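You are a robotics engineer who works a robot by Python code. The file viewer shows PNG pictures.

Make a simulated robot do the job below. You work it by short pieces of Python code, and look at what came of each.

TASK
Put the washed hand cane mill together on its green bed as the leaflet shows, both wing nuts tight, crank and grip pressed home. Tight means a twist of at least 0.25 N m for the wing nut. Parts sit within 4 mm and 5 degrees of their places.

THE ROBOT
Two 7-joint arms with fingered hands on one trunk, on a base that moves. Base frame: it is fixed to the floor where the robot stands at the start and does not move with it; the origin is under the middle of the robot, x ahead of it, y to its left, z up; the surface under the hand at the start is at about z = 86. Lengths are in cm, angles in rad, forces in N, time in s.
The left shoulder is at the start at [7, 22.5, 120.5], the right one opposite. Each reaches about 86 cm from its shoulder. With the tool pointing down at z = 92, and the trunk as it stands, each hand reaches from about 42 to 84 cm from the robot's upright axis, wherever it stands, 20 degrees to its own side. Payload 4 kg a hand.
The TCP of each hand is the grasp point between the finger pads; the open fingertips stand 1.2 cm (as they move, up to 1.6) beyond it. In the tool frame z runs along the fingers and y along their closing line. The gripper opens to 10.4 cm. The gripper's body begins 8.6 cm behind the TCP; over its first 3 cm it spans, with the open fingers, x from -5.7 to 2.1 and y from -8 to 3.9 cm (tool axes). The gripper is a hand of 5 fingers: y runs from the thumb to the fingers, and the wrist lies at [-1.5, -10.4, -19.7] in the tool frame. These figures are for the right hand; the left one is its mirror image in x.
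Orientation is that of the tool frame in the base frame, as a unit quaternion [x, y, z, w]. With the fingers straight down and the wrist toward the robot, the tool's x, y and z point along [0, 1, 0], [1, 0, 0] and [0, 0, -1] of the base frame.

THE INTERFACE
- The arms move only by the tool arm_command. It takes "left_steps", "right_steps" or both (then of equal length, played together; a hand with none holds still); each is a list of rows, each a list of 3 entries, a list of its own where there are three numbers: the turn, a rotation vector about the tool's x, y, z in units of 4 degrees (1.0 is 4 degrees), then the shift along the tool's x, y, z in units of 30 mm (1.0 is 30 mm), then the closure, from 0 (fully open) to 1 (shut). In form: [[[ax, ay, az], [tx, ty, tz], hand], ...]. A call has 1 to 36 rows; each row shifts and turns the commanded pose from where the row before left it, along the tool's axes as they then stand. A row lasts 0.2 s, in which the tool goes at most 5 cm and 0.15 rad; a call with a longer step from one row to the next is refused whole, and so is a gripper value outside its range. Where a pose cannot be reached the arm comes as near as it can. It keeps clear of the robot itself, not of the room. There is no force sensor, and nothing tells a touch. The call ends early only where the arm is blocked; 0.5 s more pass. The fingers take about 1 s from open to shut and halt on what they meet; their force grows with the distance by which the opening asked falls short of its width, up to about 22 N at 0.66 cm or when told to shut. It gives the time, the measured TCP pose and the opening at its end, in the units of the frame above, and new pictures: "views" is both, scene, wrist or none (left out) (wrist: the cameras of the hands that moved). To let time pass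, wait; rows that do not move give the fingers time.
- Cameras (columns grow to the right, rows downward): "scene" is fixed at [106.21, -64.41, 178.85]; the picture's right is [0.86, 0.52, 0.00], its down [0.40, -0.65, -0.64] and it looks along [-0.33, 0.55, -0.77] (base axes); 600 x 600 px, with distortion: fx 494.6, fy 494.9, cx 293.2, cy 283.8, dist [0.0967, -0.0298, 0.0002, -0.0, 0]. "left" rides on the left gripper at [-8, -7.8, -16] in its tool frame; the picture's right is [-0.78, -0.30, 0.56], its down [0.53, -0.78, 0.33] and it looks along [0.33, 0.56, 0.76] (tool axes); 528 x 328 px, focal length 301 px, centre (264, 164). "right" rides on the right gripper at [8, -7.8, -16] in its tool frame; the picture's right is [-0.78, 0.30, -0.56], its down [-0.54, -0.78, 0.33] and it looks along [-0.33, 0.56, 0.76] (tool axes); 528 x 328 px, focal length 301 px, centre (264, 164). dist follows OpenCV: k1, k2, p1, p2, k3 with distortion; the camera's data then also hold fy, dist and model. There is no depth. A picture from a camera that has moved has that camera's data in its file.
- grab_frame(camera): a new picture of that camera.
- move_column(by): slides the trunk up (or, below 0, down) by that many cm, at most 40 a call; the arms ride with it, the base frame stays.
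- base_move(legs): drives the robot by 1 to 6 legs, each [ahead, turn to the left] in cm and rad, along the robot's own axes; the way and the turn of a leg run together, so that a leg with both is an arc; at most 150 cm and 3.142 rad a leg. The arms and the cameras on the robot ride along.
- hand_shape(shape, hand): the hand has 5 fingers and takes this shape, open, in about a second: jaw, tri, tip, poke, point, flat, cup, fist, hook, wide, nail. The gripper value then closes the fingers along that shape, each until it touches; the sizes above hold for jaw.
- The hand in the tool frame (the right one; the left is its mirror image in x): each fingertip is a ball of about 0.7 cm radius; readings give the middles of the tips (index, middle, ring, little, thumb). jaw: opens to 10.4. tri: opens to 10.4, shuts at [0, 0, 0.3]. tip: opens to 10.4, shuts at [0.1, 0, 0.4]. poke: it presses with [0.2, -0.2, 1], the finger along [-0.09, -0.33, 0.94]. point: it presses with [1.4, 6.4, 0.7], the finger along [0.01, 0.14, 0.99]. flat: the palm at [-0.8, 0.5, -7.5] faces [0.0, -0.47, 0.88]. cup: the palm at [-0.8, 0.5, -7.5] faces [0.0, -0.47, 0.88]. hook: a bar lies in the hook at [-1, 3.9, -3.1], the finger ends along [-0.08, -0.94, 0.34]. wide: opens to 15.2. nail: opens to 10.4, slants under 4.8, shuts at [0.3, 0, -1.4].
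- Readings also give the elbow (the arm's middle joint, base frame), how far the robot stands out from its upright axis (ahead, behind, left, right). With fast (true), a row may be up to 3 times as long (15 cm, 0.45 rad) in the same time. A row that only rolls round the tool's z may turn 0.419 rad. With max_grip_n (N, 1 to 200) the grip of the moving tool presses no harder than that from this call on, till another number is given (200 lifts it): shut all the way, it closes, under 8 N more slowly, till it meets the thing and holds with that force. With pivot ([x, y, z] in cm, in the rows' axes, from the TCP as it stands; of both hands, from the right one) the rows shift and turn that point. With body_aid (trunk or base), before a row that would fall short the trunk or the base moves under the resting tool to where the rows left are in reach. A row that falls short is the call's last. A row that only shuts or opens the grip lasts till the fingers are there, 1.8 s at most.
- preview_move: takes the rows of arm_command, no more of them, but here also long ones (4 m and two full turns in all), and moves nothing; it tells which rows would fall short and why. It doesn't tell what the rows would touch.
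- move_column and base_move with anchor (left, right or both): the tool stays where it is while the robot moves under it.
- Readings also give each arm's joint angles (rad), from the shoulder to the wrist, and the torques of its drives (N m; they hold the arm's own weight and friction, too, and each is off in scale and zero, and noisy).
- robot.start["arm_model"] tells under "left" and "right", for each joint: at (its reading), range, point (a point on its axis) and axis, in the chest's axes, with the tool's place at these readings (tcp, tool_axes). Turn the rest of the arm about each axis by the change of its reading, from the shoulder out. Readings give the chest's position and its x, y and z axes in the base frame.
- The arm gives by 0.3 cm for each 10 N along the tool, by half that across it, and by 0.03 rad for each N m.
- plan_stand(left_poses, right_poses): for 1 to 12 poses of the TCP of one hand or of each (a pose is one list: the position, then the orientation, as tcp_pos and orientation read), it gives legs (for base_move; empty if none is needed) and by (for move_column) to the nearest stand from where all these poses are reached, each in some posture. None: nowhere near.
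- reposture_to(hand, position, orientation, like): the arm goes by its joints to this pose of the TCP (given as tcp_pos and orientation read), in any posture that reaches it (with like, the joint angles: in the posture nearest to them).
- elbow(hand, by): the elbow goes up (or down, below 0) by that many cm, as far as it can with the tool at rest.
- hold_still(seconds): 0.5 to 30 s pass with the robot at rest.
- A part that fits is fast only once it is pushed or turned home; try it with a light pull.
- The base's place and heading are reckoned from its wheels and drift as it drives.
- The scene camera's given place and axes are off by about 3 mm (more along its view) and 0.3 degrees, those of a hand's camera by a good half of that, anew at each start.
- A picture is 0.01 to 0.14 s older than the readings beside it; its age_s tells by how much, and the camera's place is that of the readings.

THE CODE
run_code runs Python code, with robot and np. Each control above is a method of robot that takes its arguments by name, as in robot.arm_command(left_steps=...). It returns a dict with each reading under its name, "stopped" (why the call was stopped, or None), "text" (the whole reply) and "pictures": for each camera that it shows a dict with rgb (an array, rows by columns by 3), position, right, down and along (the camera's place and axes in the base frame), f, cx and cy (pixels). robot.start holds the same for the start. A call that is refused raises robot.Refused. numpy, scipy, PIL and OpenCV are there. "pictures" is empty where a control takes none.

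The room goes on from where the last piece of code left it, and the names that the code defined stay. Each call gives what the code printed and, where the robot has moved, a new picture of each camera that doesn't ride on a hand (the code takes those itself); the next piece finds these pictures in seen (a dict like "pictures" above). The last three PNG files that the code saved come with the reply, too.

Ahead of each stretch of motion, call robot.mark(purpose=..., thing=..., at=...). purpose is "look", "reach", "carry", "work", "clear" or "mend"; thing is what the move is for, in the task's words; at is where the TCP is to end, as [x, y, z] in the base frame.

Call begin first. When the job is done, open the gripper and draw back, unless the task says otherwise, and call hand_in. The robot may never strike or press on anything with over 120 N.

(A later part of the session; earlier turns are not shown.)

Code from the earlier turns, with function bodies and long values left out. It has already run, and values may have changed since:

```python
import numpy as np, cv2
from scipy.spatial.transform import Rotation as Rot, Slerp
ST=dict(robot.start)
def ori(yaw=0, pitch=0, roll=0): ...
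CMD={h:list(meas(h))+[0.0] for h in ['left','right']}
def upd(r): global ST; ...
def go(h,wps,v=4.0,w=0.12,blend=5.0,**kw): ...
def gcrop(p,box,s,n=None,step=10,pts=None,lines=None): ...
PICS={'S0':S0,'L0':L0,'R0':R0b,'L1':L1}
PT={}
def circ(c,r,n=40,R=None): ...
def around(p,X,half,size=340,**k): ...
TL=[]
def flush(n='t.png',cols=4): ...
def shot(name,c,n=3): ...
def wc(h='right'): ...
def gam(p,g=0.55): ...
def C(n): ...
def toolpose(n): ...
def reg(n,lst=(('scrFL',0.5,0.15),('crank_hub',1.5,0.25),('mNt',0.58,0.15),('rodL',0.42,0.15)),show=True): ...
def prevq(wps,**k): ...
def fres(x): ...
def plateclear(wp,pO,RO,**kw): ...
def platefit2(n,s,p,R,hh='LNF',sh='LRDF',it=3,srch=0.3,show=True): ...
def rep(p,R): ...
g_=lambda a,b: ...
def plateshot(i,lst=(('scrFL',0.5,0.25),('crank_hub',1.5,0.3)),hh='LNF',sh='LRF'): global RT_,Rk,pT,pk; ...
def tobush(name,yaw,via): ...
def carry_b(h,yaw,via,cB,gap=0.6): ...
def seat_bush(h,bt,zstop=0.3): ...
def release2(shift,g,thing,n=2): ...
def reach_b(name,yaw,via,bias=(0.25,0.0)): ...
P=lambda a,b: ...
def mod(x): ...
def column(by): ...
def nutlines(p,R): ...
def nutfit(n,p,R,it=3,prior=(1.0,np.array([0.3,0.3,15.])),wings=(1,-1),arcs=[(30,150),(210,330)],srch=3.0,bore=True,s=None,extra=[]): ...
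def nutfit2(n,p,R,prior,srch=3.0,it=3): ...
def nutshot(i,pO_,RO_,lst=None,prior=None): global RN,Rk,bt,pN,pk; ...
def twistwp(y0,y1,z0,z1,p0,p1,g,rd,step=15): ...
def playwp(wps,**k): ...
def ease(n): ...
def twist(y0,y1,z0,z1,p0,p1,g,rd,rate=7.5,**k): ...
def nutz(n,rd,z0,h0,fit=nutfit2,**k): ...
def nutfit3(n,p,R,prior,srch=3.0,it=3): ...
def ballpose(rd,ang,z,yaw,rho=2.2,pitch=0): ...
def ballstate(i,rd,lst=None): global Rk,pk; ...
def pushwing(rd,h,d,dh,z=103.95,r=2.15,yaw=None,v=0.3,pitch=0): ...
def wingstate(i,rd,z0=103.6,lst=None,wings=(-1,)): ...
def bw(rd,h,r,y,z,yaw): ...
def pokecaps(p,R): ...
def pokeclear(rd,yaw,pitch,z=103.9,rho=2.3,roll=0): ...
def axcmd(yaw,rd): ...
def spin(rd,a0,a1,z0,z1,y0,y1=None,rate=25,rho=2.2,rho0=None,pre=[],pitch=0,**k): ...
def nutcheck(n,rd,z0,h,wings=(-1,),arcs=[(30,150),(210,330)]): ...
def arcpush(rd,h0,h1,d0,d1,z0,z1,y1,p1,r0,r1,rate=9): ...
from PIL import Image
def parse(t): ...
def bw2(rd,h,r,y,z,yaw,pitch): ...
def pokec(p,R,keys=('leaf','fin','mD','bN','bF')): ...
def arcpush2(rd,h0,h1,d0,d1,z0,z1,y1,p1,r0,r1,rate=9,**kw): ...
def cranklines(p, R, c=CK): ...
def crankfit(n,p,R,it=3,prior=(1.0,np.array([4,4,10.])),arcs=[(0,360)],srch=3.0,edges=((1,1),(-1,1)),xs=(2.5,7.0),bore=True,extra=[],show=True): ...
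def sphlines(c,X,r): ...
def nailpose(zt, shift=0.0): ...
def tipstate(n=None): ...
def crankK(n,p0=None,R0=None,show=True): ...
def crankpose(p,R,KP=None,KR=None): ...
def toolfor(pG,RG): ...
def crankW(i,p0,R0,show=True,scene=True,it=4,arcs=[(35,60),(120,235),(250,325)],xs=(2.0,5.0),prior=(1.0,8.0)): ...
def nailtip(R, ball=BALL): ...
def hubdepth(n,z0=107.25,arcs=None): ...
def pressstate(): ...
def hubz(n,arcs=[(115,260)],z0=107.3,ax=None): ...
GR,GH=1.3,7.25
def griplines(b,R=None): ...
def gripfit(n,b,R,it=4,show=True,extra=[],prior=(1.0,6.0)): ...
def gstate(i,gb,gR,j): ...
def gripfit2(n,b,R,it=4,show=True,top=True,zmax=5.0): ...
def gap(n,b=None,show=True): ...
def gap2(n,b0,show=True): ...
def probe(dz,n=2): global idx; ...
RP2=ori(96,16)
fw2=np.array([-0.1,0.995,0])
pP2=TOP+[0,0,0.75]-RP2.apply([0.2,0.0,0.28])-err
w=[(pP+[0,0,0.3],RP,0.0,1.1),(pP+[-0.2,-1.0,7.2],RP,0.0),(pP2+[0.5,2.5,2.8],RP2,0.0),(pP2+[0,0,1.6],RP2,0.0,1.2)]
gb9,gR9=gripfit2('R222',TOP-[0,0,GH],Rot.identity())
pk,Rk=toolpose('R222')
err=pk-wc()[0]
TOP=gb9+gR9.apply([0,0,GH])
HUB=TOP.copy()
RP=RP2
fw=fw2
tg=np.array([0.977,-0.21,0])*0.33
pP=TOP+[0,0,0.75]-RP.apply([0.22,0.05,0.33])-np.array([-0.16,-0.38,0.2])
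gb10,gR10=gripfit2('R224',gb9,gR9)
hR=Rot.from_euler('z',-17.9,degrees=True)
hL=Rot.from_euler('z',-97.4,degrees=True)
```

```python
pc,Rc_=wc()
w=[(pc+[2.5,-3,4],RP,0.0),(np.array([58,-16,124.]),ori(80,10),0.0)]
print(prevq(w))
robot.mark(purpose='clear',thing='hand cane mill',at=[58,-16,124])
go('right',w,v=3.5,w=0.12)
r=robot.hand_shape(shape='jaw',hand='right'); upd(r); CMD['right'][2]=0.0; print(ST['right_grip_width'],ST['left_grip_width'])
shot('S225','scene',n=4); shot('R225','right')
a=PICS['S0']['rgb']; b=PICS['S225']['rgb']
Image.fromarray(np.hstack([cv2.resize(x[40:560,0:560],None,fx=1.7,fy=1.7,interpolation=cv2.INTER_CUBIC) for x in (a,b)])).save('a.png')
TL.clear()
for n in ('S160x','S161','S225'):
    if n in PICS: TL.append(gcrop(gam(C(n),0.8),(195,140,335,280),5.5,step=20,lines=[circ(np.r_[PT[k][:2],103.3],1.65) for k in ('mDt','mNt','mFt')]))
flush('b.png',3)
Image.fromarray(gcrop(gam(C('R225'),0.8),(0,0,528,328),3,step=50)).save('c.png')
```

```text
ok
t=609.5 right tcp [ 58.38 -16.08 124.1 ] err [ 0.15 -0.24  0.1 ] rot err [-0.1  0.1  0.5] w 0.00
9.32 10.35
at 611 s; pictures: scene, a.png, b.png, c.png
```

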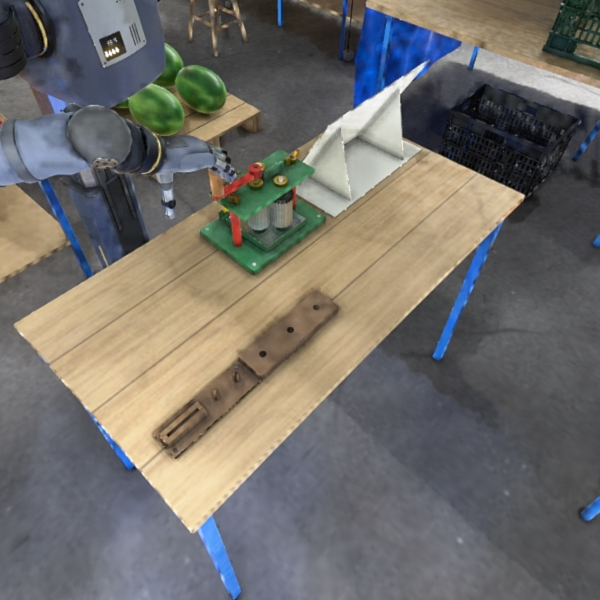

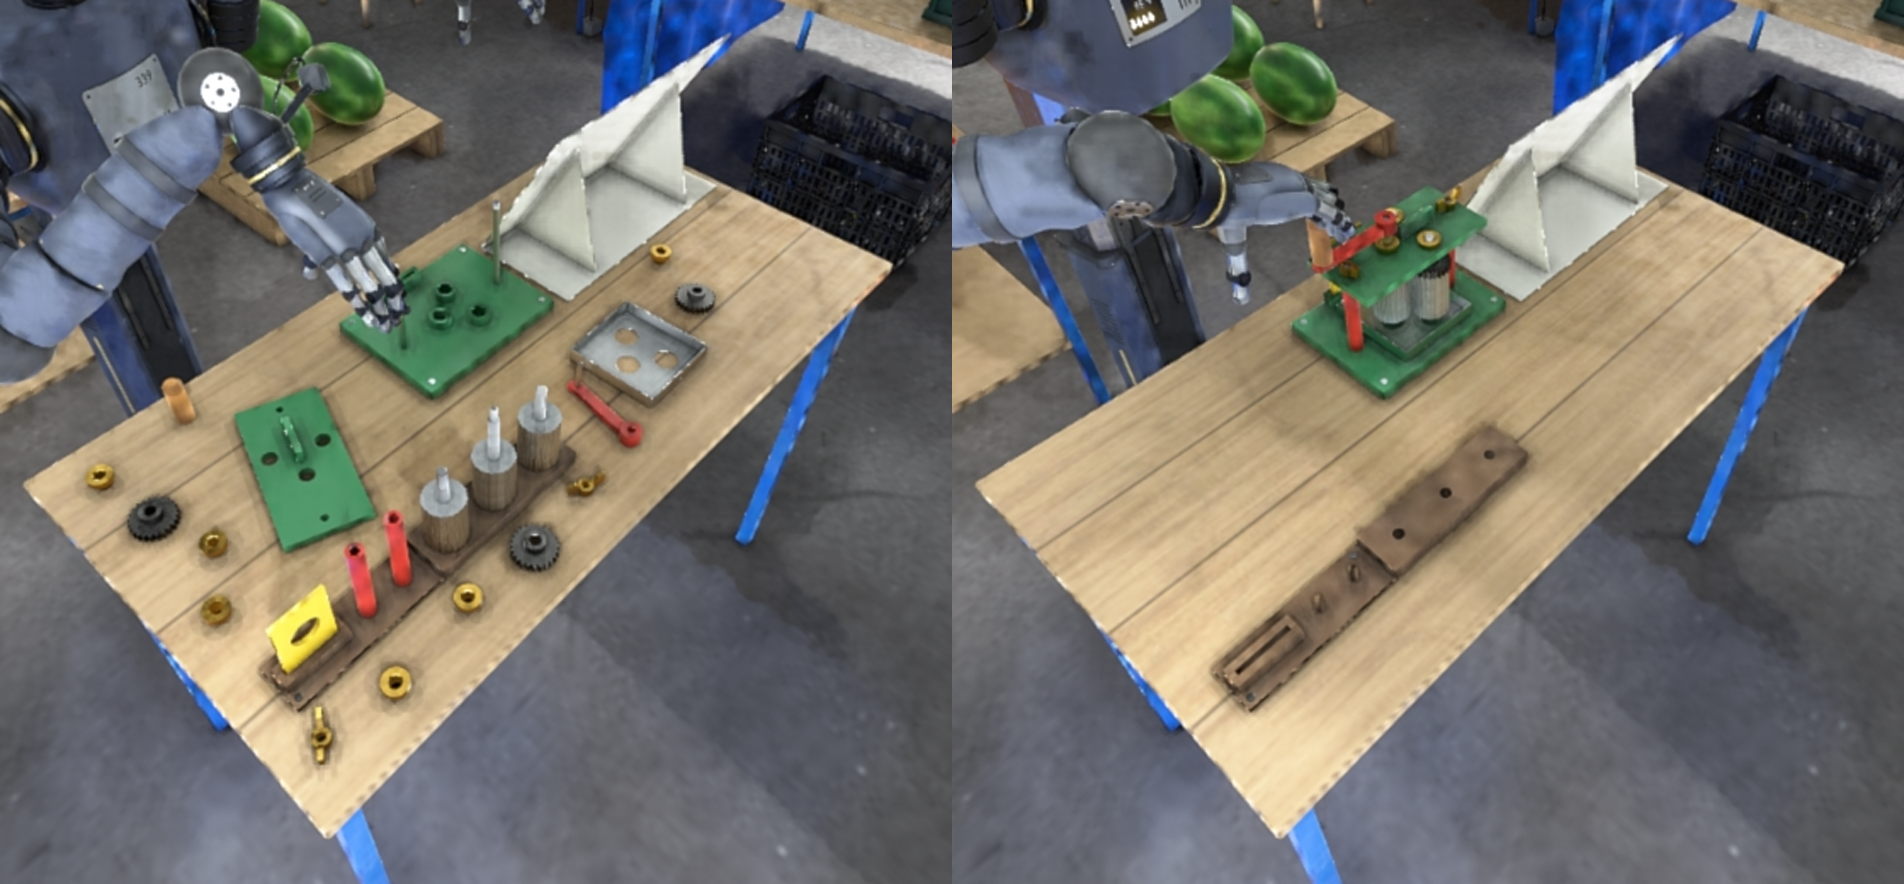

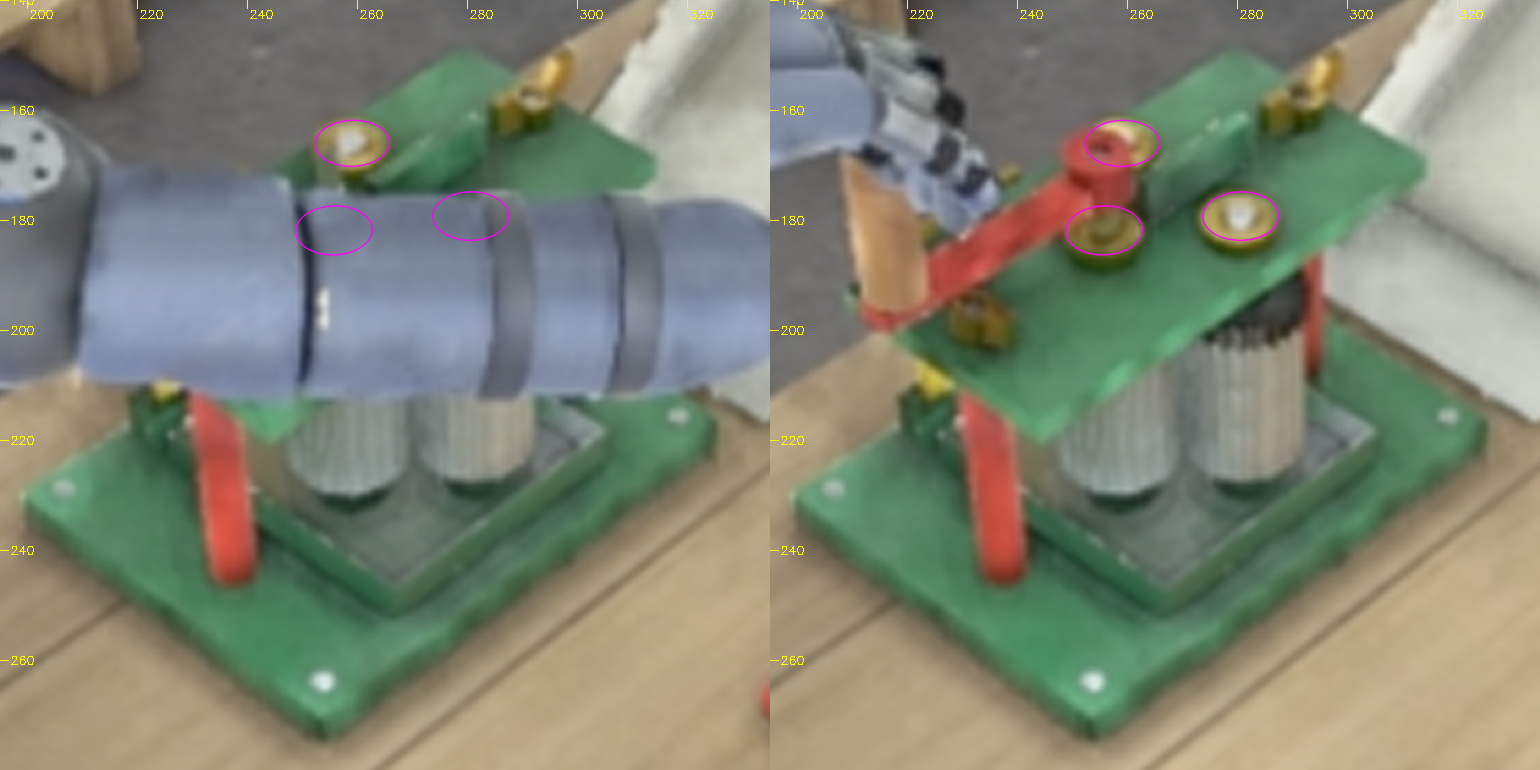

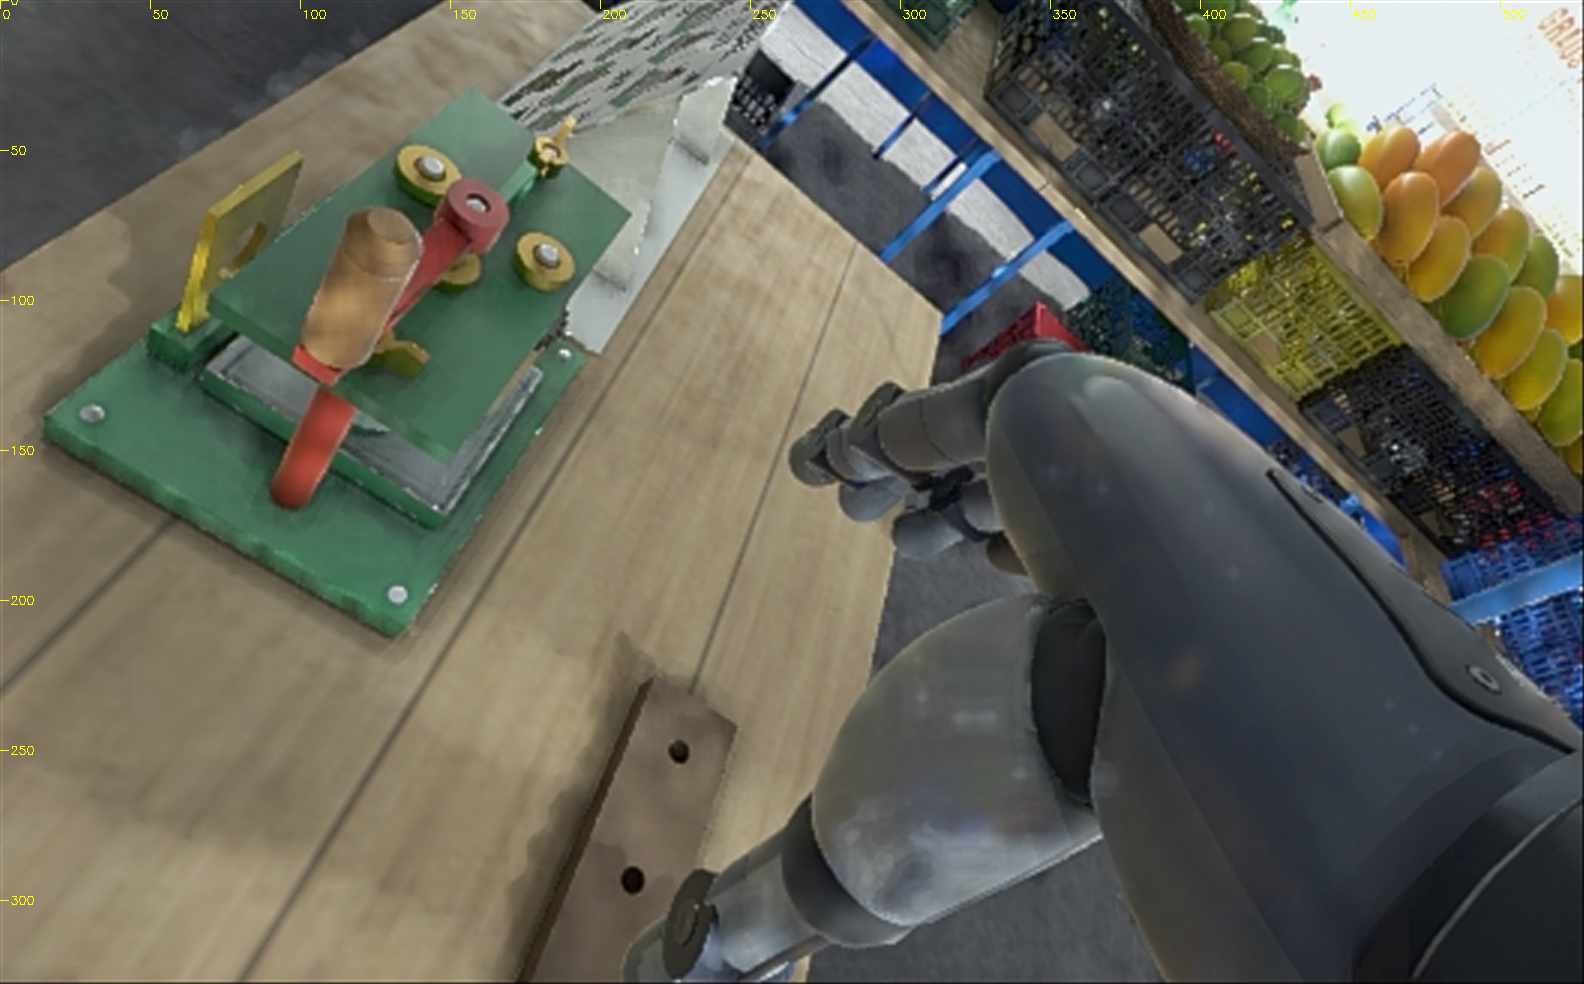

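```python
from PIL import Image
r = robot.grab_frame(camera="scene")
p = r["pictures"]["scene"]
Image.fromarray(p["rgb"]).resize((1200,1200), Image.LANCZOS).save("final_scene.png")
r2 = robot.grab_frame(camera="right")
p2 = r2["pictures"]["right"]
Image.fromarray(p2["rgb"]).resize((1056,656), Image.LANCZOS).save("final_right.png")
print(r["text"][:1500])
```

```text
taken
at 611 s; pictures: final_scene.png, final_right.png
```

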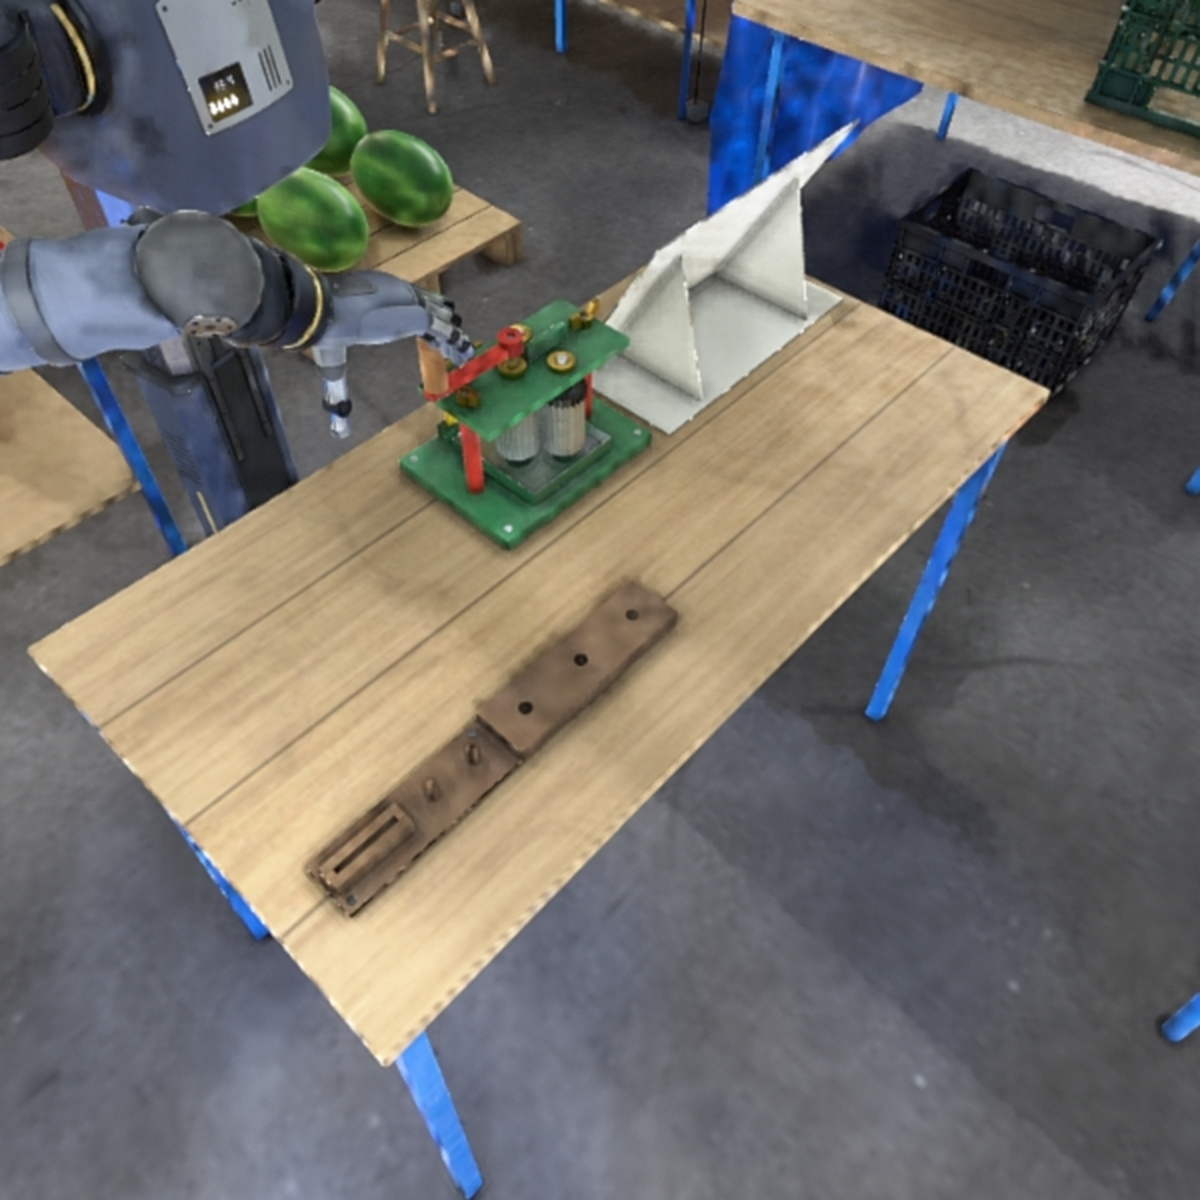

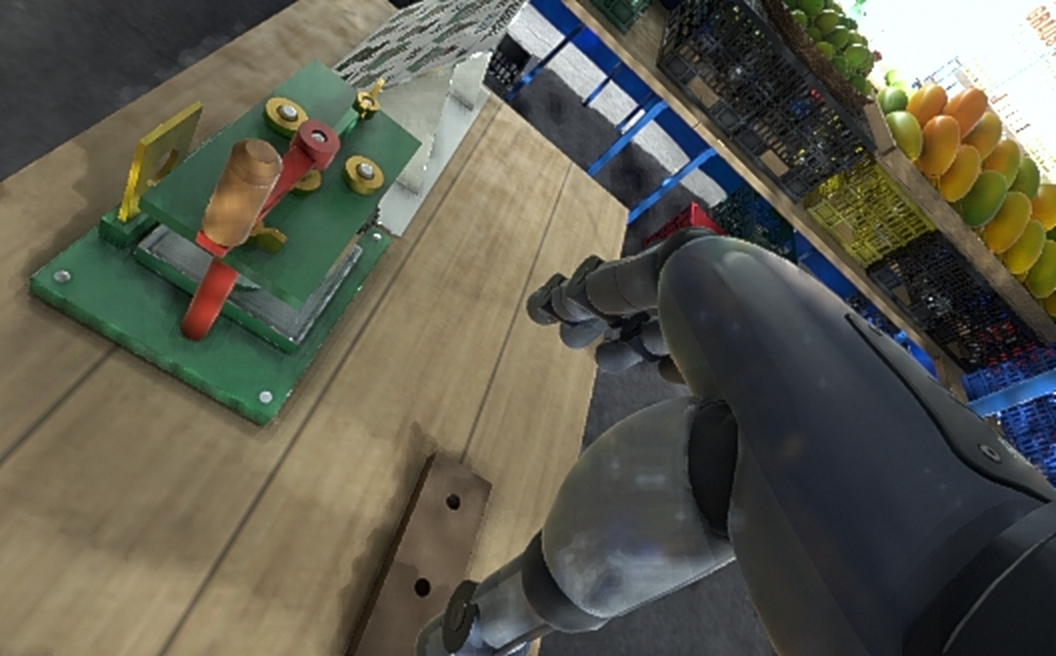

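Request:
hand_in()

```text
Handed in.
```

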